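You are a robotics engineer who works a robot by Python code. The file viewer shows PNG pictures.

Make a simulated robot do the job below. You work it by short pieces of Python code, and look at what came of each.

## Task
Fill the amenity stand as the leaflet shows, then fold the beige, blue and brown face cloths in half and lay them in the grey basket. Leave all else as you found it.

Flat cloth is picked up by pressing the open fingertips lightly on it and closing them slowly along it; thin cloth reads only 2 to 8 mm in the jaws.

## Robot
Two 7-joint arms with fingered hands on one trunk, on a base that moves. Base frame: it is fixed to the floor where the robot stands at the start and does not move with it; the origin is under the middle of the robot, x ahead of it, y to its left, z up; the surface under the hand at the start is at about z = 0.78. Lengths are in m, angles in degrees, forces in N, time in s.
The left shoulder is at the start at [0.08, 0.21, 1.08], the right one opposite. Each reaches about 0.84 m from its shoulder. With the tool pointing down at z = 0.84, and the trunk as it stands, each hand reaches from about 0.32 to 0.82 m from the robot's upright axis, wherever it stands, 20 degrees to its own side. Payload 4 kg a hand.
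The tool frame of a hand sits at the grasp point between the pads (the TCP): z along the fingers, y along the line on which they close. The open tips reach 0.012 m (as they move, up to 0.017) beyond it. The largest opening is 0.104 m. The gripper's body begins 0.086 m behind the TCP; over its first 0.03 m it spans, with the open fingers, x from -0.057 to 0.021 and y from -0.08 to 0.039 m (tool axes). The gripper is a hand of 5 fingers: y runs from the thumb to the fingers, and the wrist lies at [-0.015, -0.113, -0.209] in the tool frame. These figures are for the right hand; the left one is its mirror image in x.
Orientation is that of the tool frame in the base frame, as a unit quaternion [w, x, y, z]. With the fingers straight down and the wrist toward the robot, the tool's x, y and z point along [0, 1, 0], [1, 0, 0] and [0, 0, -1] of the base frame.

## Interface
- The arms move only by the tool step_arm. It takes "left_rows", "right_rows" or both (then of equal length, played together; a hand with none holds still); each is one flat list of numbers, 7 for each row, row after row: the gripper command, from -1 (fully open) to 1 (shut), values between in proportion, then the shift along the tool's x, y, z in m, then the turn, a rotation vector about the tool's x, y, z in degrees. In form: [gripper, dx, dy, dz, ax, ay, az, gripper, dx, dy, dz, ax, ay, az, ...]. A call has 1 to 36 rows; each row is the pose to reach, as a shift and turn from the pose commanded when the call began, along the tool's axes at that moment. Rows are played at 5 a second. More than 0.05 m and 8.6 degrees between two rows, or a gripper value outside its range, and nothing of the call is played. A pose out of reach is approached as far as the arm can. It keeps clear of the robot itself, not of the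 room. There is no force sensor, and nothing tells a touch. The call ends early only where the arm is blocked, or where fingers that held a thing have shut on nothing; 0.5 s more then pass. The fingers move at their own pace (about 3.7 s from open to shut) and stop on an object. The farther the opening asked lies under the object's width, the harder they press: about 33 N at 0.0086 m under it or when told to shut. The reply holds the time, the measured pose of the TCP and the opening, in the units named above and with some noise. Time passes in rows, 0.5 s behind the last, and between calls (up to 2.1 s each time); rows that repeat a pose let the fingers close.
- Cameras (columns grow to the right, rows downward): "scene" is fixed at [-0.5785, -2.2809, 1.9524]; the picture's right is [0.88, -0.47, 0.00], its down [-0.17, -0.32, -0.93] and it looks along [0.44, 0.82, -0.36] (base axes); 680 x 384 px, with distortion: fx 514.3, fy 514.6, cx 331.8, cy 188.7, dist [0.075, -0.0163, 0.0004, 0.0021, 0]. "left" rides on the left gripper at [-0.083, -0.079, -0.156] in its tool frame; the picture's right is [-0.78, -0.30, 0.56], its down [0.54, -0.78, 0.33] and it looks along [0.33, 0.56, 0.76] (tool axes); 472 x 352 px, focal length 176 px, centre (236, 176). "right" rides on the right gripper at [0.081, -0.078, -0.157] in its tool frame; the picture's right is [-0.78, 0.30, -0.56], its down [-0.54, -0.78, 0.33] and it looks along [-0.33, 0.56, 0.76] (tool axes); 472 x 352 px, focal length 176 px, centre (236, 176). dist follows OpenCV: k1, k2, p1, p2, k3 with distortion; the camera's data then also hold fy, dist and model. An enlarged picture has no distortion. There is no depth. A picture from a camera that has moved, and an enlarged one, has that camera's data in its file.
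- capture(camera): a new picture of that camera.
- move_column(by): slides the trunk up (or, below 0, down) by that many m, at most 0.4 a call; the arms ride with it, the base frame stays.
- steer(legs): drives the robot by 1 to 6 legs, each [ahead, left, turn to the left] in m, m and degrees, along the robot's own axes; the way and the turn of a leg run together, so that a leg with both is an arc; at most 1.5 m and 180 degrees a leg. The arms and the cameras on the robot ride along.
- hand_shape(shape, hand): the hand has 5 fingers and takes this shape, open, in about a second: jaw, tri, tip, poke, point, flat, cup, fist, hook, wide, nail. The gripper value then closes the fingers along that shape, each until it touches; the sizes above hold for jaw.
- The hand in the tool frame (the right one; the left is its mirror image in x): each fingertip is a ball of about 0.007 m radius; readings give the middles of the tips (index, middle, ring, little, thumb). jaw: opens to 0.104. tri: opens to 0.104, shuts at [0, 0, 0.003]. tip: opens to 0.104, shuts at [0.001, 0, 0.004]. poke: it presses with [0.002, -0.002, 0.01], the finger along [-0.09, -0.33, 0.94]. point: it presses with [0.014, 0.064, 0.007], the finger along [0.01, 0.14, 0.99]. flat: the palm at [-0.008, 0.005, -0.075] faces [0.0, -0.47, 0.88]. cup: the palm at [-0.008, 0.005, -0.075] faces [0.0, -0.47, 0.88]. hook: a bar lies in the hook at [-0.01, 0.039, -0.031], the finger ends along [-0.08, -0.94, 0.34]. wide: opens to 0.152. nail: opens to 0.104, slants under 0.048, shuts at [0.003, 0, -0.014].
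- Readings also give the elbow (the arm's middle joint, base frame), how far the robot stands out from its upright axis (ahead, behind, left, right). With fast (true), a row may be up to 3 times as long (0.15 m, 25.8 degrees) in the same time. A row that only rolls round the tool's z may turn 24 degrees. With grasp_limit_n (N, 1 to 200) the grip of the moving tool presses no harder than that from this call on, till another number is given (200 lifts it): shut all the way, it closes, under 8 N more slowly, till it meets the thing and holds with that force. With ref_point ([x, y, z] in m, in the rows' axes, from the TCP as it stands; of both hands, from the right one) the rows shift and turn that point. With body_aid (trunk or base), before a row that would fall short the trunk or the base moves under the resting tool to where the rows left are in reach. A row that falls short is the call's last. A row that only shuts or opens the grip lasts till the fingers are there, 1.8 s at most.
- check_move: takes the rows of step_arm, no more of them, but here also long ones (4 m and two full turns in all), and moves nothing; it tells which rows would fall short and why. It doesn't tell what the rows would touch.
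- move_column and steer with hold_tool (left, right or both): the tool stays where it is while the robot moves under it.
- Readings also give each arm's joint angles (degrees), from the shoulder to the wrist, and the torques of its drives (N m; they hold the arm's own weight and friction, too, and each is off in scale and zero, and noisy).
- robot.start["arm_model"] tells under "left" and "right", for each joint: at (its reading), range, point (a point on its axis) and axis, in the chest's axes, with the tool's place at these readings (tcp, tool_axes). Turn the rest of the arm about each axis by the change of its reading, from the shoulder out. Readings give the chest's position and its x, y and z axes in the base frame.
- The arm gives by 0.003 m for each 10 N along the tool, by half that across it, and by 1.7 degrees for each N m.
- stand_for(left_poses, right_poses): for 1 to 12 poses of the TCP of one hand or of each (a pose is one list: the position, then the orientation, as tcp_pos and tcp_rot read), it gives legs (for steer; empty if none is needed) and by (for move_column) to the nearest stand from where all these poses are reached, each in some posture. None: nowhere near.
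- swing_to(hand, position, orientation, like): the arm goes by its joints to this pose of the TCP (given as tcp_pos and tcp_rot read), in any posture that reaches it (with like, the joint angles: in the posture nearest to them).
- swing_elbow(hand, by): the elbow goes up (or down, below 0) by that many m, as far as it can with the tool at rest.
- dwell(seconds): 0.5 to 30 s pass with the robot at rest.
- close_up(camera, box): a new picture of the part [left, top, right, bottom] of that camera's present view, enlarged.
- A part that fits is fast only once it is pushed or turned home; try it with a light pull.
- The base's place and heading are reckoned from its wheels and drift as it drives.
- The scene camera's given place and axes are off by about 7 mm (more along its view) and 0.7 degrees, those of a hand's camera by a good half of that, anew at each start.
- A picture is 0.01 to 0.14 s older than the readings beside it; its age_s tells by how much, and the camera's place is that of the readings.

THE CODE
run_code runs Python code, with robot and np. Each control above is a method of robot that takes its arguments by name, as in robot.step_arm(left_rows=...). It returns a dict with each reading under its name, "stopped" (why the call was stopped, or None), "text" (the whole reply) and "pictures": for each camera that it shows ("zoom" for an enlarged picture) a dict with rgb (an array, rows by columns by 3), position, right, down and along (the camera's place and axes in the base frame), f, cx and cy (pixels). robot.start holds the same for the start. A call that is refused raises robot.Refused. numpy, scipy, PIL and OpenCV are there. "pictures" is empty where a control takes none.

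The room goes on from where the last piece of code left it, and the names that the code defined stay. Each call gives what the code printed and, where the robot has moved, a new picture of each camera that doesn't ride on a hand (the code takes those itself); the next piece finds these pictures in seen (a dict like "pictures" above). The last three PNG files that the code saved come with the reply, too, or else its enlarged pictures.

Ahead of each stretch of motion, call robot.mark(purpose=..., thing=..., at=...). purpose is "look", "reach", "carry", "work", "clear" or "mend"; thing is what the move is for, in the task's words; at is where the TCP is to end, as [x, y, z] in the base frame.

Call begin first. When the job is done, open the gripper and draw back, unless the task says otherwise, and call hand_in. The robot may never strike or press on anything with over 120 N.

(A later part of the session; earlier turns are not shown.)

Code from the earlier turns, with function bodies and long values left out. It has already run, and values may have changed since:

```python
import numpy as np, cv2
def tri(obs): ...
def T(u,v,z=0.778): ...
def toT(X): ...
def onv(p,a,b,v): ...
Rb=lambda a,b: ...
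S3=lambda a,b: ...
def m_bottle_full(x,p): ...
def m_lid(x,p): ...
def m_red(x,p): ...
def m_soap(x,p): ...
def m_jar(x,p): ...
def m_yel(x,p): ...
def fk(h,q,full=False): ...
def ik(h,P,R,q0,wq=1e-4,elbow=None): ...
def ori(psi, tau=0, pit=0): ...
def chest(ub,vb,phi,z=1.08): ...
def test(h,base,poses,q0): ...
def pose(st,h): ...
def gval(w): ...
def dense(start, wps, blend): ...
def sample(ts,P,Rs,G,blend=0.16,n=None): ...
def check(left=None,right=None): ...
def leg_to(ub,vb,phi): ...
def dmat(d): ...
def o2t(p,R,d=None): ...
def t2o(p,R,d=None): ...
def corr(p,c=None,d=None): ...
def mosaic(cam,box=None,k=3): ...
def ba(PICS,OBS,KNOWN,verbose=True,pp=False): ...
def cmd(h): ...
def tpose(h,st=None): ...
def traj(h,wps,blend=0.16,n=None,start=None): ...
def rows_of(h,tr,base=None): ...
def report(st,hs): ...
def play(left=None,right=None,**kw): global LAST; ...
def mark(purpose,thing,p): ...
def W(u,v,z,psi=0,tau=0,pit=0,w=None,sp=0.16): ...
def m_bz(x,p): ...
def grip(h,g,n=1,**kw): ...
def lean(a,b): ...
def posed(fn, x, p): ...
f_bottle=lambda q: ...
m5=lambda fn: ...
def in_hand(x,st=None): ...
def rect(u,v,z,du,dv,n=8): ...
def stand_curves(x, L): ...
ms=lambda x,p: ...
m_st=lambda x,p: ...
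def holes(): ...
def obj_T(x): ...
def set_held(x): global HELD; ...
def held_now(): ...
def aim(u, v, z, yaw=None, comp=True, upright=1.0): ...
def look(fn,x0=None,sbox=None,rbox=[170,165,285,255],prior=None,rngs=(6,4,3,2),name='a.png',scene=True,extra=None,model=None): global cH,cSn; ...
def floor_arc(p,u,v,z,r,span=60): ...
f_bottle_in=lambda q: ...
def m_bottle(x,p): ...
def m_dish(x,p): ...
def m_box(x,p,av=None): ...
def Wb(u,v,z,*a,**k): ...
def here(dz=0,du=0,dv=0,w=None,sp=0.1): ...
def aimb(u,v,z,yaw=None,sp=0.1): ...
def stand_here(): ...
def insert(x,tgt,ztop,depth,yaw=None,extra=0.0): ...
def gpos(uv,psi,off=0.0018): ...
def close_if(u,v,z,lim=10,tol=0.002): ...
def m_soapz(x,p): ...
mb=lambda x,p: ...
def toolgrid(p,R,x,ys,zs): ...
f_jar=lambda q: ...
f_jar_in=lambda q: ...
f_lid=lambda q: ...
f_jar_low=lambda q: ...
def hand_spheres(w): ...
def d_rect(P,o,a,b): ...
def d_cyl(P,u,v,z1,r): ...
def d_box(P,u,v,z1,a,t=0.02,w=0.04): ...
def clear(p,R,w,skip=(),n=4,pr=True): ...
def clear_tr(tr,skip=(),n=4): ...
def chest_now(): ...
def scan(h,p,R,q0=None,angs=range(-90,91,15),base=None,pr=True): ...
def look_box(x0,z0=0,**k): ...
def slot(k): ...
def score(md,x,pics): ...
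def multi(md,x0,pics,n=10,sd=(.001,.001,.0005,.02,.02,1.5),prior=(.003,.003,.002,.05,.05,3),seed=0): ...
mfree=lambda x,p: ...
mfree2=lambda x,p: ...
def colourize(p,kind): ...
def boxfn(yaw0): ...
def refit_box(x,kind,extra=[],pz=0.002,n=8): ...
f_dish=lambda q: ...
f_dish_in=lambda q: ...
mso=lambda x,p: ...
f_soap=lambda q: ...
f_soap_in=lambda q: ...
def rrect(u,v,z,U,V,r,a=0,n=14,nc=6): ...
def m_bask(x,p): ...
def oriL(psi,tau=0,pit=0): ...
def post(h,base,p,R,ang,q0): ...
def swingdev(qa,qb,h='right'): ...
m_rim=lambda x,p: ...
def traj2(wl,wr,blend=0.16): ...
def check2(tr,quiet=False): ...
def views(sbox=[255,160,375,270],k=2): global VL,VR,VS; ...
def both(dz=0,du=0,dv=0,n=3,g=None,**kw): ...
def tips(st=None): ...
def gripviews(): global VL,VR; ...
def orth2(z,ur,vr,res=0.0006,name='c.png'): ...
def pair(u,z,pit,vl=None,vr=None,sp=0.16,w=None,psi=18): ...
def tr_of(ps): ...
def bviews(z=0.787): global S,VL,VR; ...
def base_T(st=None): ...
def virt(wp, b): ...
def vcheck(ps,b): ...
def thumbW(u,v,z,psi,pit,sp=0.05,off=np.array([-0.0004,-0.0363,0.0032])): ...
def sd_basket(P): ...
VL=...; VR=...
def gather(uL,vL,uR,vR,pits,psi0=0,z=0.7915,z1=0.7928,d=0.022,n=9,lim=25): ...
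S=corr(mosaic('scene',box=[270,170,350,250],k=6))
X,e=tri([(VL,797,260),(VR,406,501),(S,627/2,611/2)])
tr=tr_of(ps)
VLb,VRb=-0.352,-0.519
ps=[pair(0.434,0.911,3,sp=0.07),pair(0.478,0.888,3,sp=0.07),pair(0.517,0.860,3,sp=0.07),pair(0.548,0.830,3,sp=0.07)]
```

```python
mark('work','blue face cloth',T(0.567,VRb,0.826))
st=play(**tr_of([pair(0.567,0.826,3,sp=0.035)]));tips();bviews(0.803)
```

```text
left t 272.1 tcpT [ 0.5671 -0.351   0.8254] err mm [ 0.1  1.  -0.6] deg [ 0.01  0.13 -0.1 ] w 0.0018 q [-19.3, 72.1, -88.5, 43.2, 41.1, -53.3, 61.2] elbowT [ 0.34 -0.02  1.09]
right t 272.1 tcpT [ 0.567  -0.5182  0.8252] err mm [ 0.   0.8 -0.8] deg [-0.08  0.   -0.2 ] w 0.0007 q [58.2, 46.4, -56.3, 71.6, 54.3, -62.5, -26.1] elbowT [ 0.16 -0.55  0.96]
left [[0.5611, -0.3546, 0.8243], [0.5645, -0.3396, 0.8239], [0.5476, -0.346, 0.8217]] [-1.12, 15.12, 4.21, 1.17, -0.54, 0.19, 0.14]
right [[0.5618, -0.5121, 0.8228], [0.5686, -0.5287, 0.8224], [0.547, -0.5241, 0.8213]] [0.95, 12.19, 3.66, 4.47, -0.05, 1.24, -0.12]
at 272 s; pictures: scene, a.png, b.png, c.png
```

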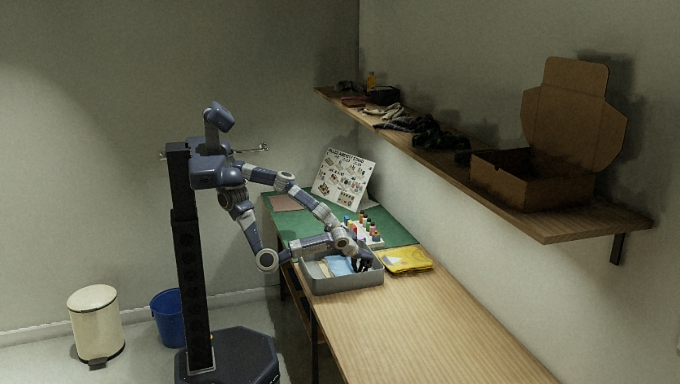

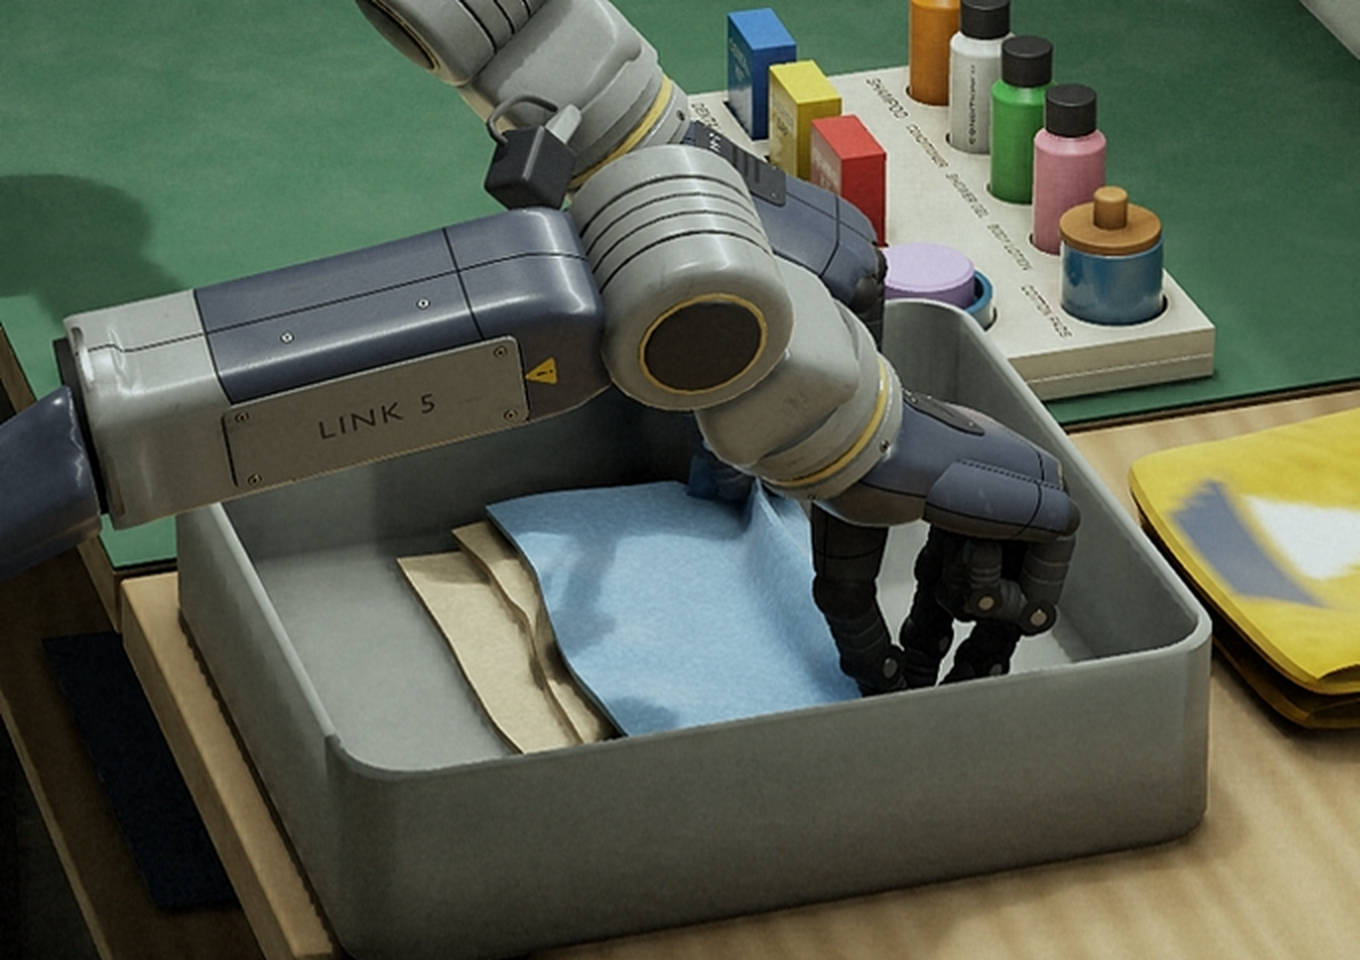

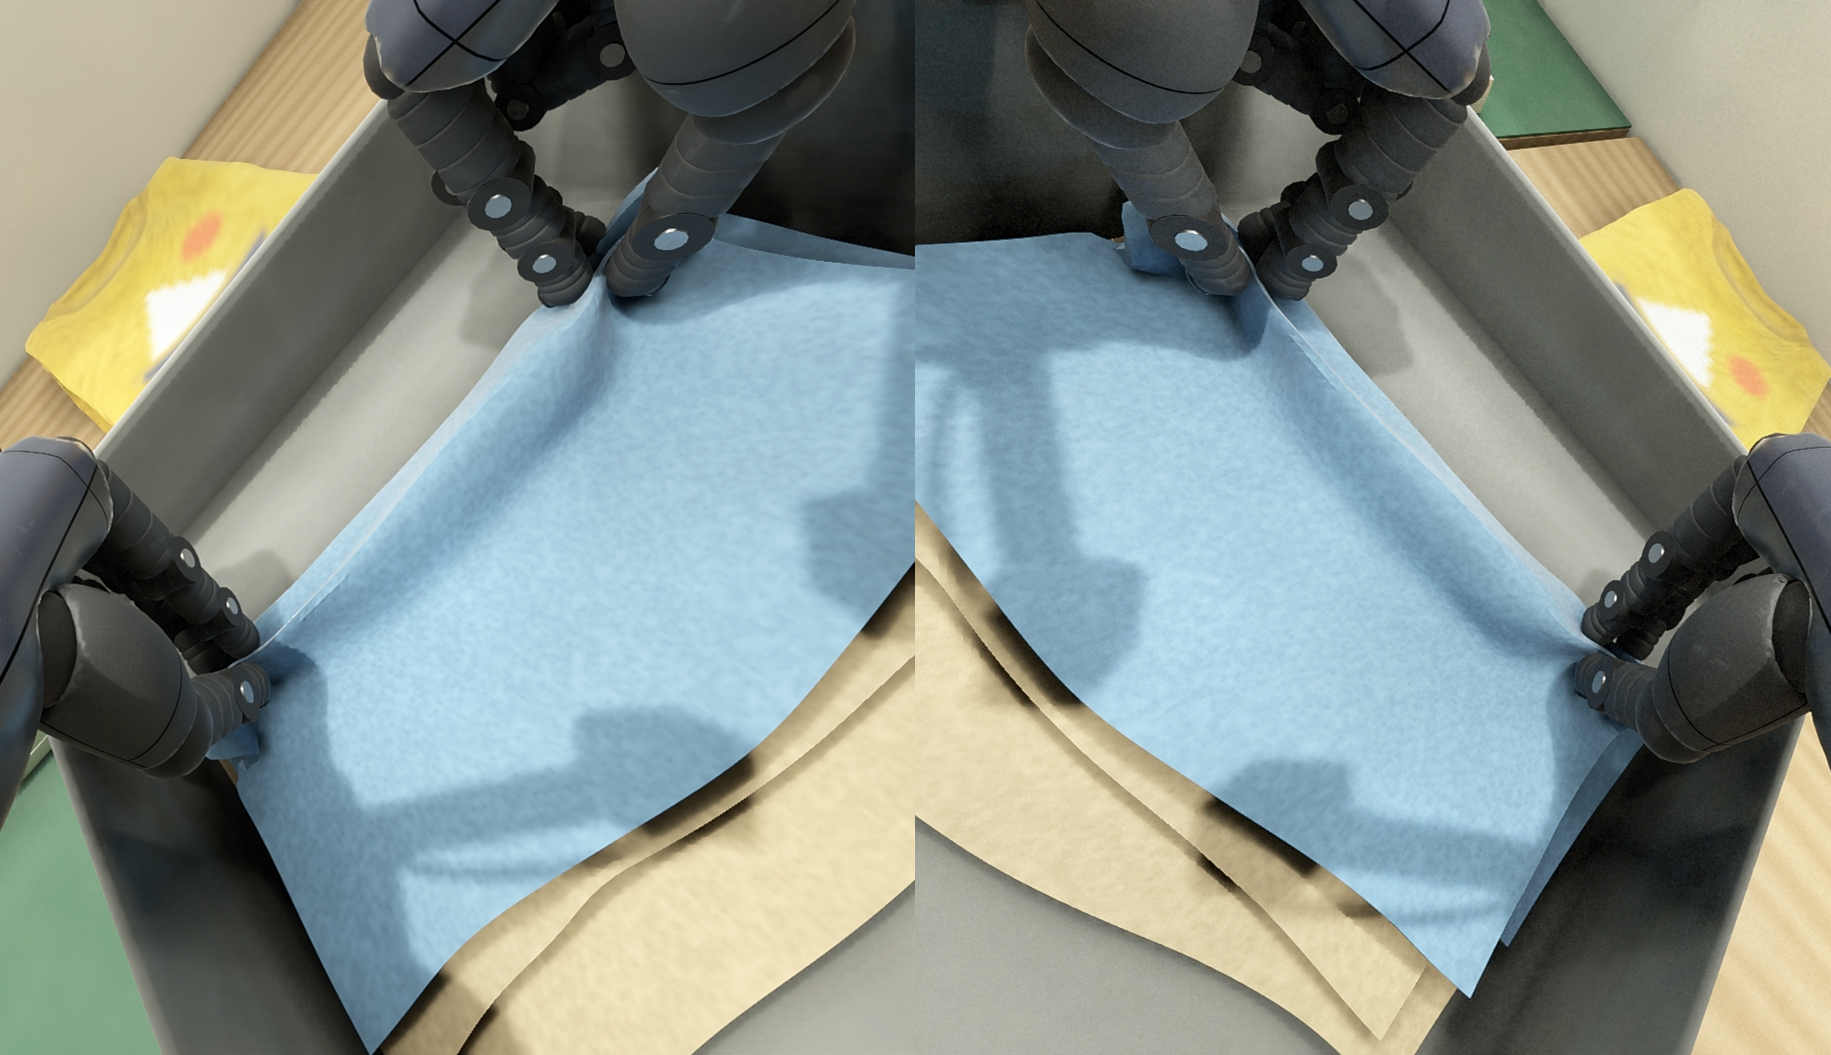

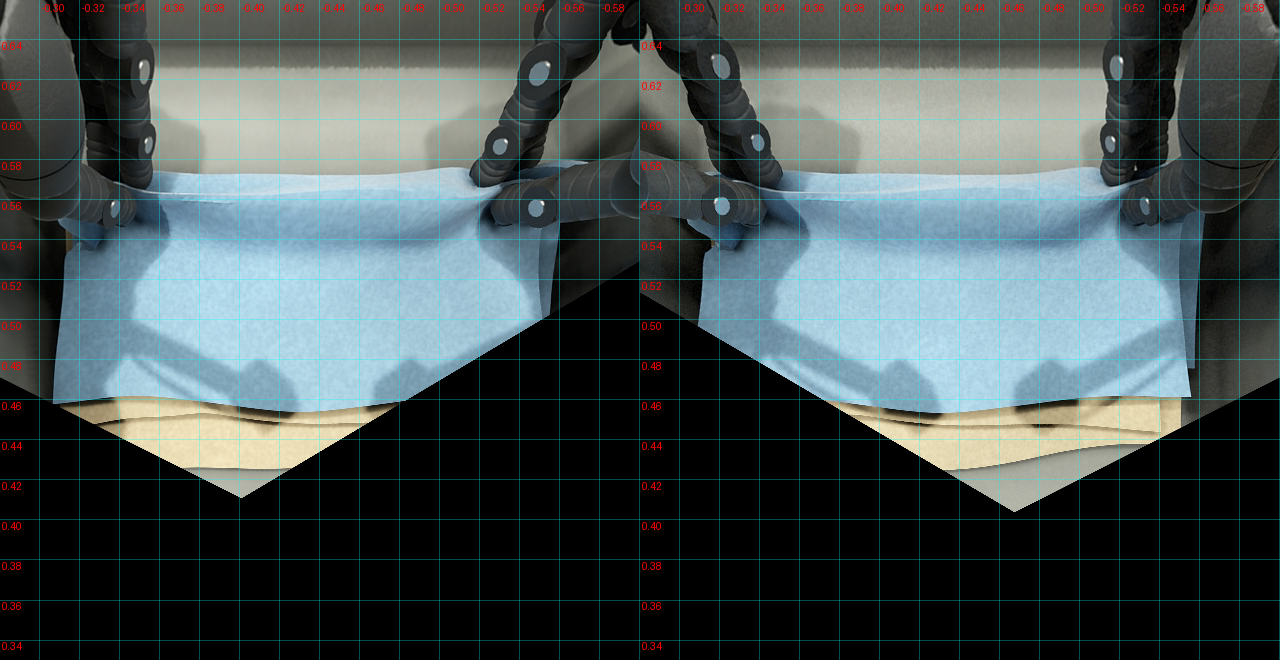

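```python
mark('mend','blue face cloth',T(0.622,VRb,0.915))
ps=[pair(0.535,0.858,4,sp=0.08),pair(0.503,0.893,5,sp=0.08),pair(0.515,0.935,6,sp=0.09),pair(0.59,0.938,9,sp=0.11),pair(0.622,0.915,10,sp=0.09)]
tr=tr_of(ps)
if check2(tr):
    st=play(**tr);tips();bviews(0.795)
```

```text
['every row is in reach']
left t 276.0 tcpT [ 0.6224 -0.3515  0.9151] err mm [0.4 0.5 0.1] deg [-0.03  0.15 -0.01] w 0.002 q [-18.1, 79.9, -86.0, 41.4, 42.5, -52.9, 56.3] elbowT [ 0.35 -0.02  1.13]
right t 276.0 tcpT [ 0.6227 -0.5185  0.9141] err mm [ 0.7  0.5 -0.9] deg [ 0.07  0.44 -0.02] w 0.0009 q [51.8, 56.8, -50.2, 67.1, 60.7, -62.8, -24.4] elbowT [ 0.2  -0.56  1.  ]
left [[0.6167, -0.3551, 0.9134], [0.6201, -0.3401, 0.9129], [0.6037, -0.3467, 0.9095]] [-0.73, 14.96, 3.91, 1.37, -0.63, 0.54, 0.19]
right [[0.6177, -0.5123, 0.9114], [0.6246, -0.5289, 0.911], [0.6042, -0.523, 0.9081]] [-0.12, 13.52, 3.79, 4.09, 0.03, 1.32, -0.03]
at 277 s; pictures: scene, a.png, b.png, c.png
```

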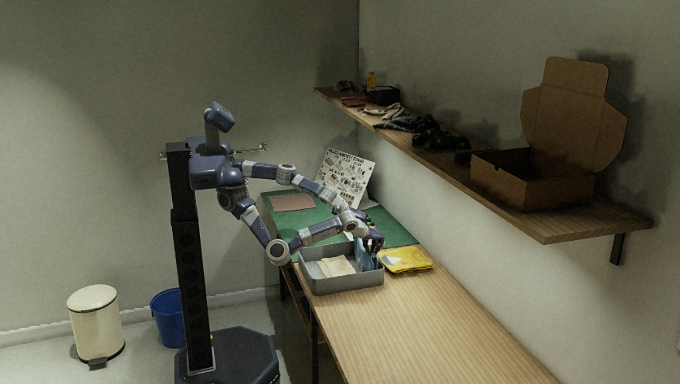

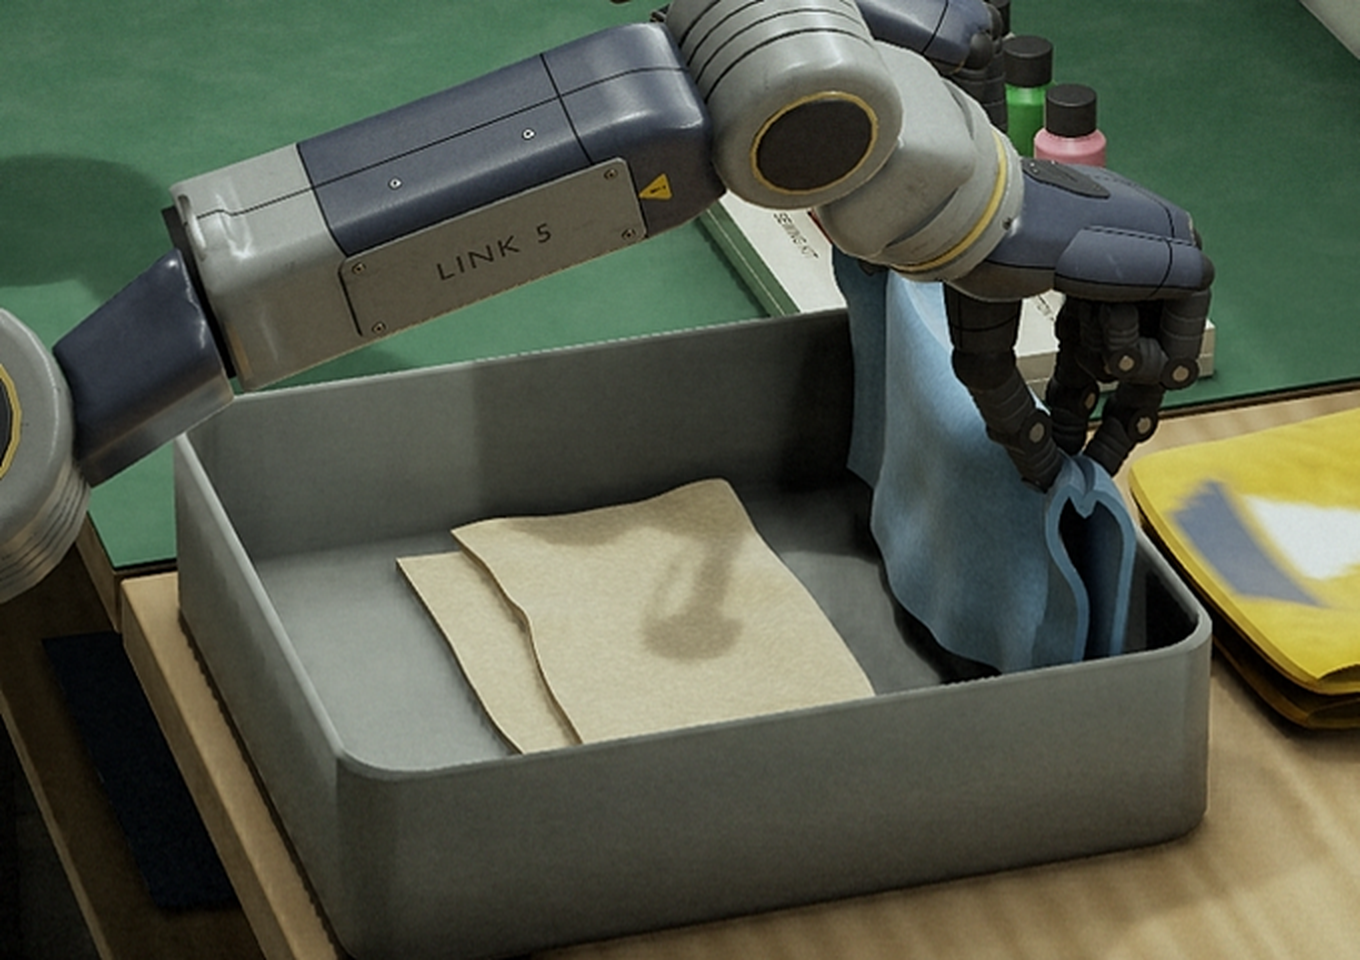

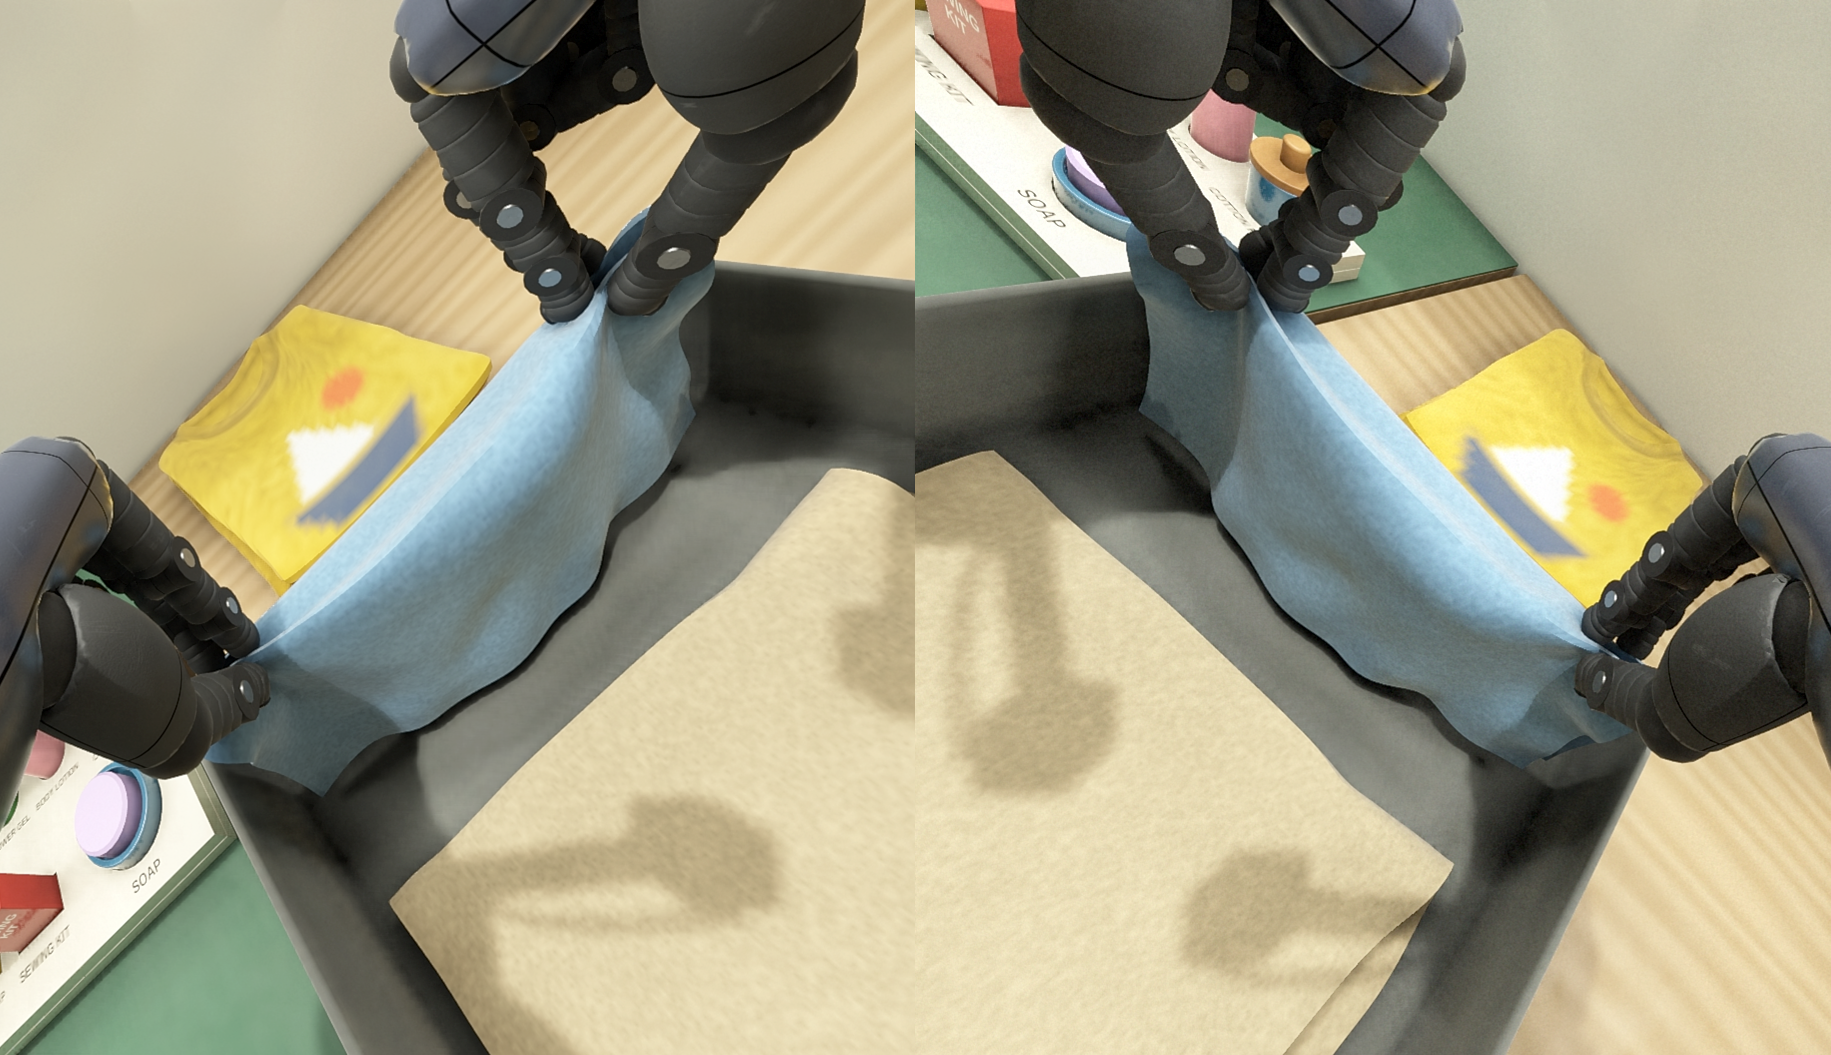

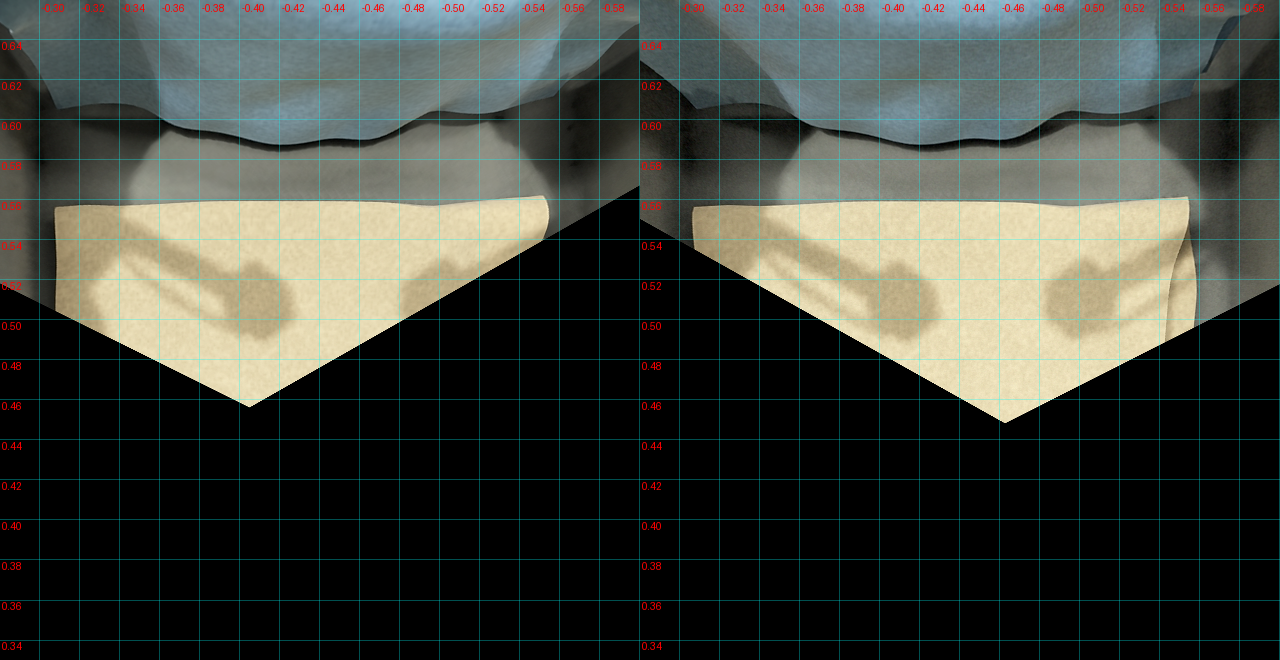

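```python
mark('carry','blue face cloth',T(0.488,VRb,0.828))
ps=[pair(0.598,0.897,10,sp=0.07),pair(0.562,0.876,10,sp=0.07),pair(0.528,0.852,10,sp=0.07),pair(0.505,0.831,10,sp=0.06),pair(0.486,0.828,10,sp=0.035)]
st=play(**tr_of(ps));tips();bviews(0.797)
```

```text
left t 280.5 tcpT [ 0.4863 -0.3512  0.8274] err mm [ 0.3  0.8 -0.6] deg [-0.1   0.26 -0.06] w 0.002 q [-13.5, 68.6, -94.9, 68.2, 23.3, -64.9, 83.1] elbowT [0.34 0.01 1.07]
right t 280.5 tcpT [ 0.4865 -0.5183  0.8271] err mm [ 0.5  0.7 -0.9] deg [ 0.07  0.44 -0.02] w 0.0009 q [78.9, 30.7, -59.8, 91.1, 53.4, -66.3, -35.1] elbowT [ 0.07 -0.51  0.92]
left [[0.4806, -0.3548, 0.8257], [0.484, -0.3399, 0.8252], [0.4678, -0.3463, 0.8213]] [-1.3, 11.9, 5.19, 2.13, -0.7, 0.02, 0.16]
right [[0.4815, -0.5121, 0.8244], [0.4884, -0.5287, 0.824], [0.468, -0.5228, 0.8211]] [0.92, 7.52, 2.9, 4.92, 0.23, 1.14, -0.07]
at 281 s; pictures: scene, a.png, b.png, c.png
```

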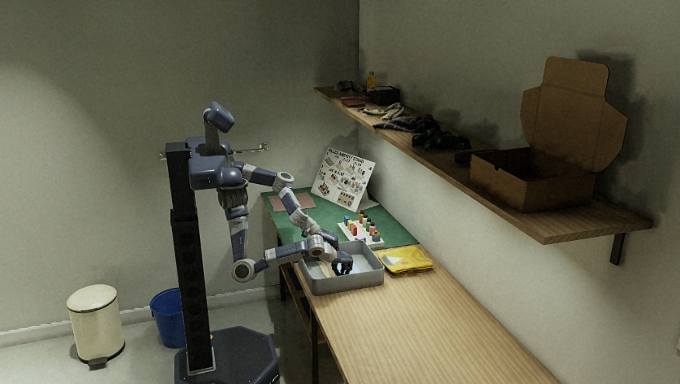

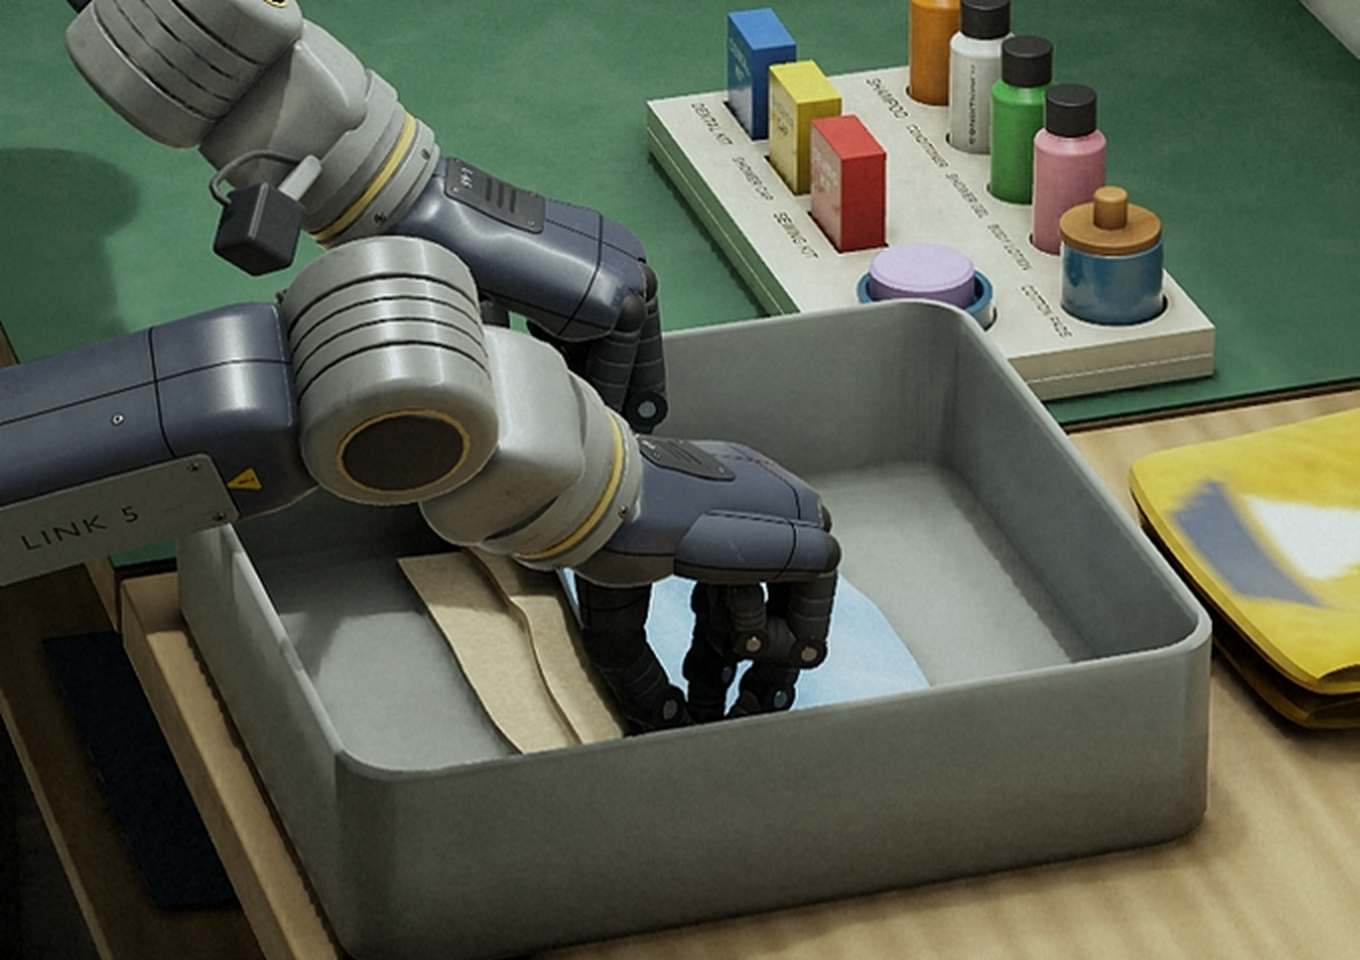

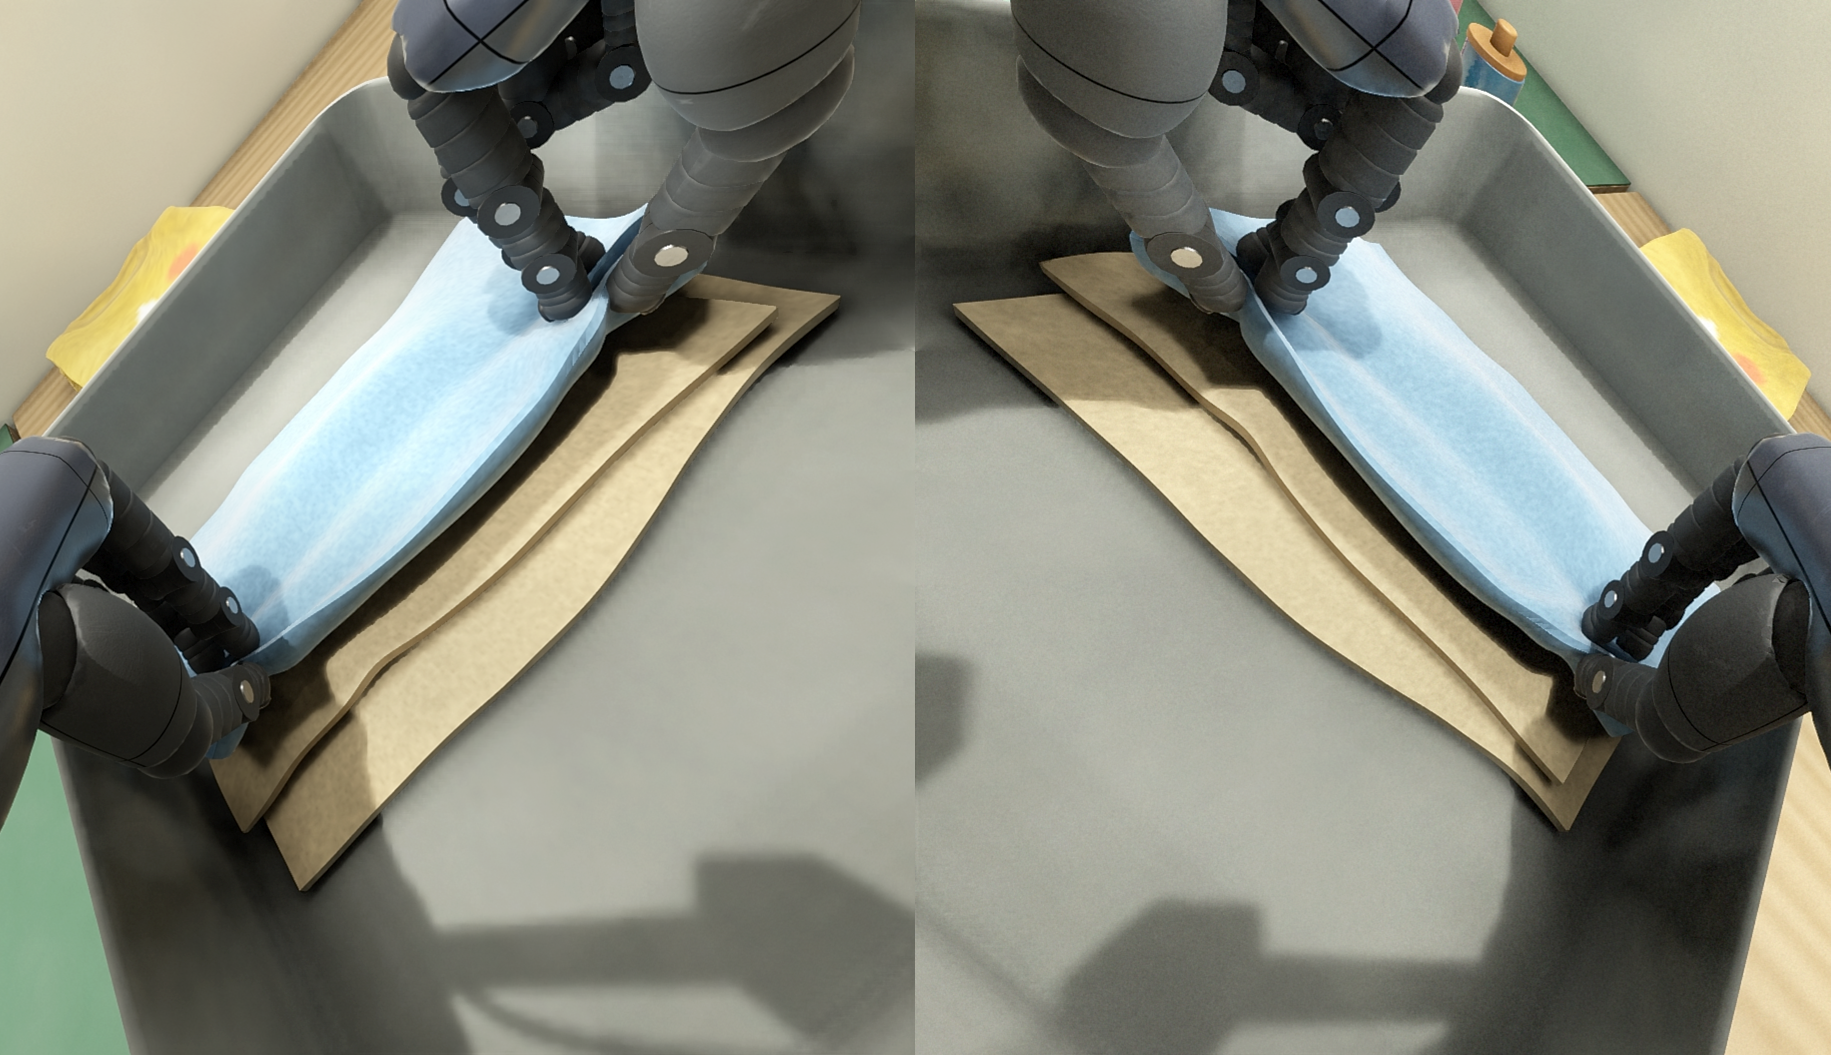

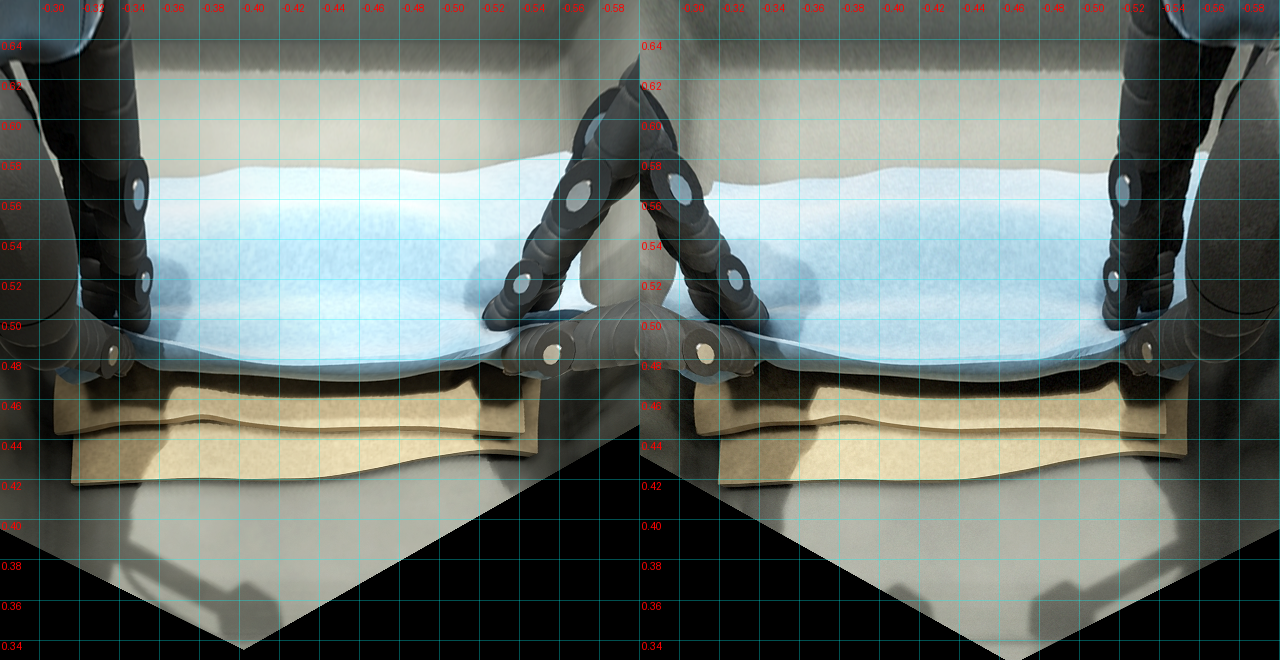

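```python
mark('mend','blue face cloth',T(0.461,VRb,0.820))
ps=[pair(0.476,0.821,10,sp=0.035),pair(0.461,0.820,10,sp=0.035)]
st=play(**tr_of(ps));tips();bviews(0.797)
```

```text
left t 282.3 tcpT [ 0.4613 -0.3512  0.82  ] err mm [0.3 0.8 0. ] deg [-0.1   0.26 -0.06] w 0.0018 q [-13.8, 67.3, -96.4, 71.7, 21.2, -67.8, 86.7] elbowT [0.34 0.01 1.07]
right t 282.3 tcpT [ 0.4613 -0.5187  0.8191] err mm [ 0.3  0.3 -0.9] deg [-0.02  0.36 -0.11] w 0.0009 q [84.9, 25.7, -61.0, 94.5, 52.3, -68.7, -39.1] elbowT [ 0.06 -0.49  0.9 ]
left [[0.4555, -0.3548, 0.8183], [0.461, -0.3405, 0.8175], [0.4428, -0.3463, 0.8139]] [-1.68, 11.48, 5.13, 2.36, -0.48, -0.13, 0.18]
right [[0.4564, -0.5125, 0.8164], [0.4632, -0.5291, 0.816], [0.4429, -0.5232, 0.813]] [0.24, 7.48, 2.36, 4.25, 0.24, 1.1, -0.03]
at 282 s; pictures: scene, a.png, b.png, c.png
```

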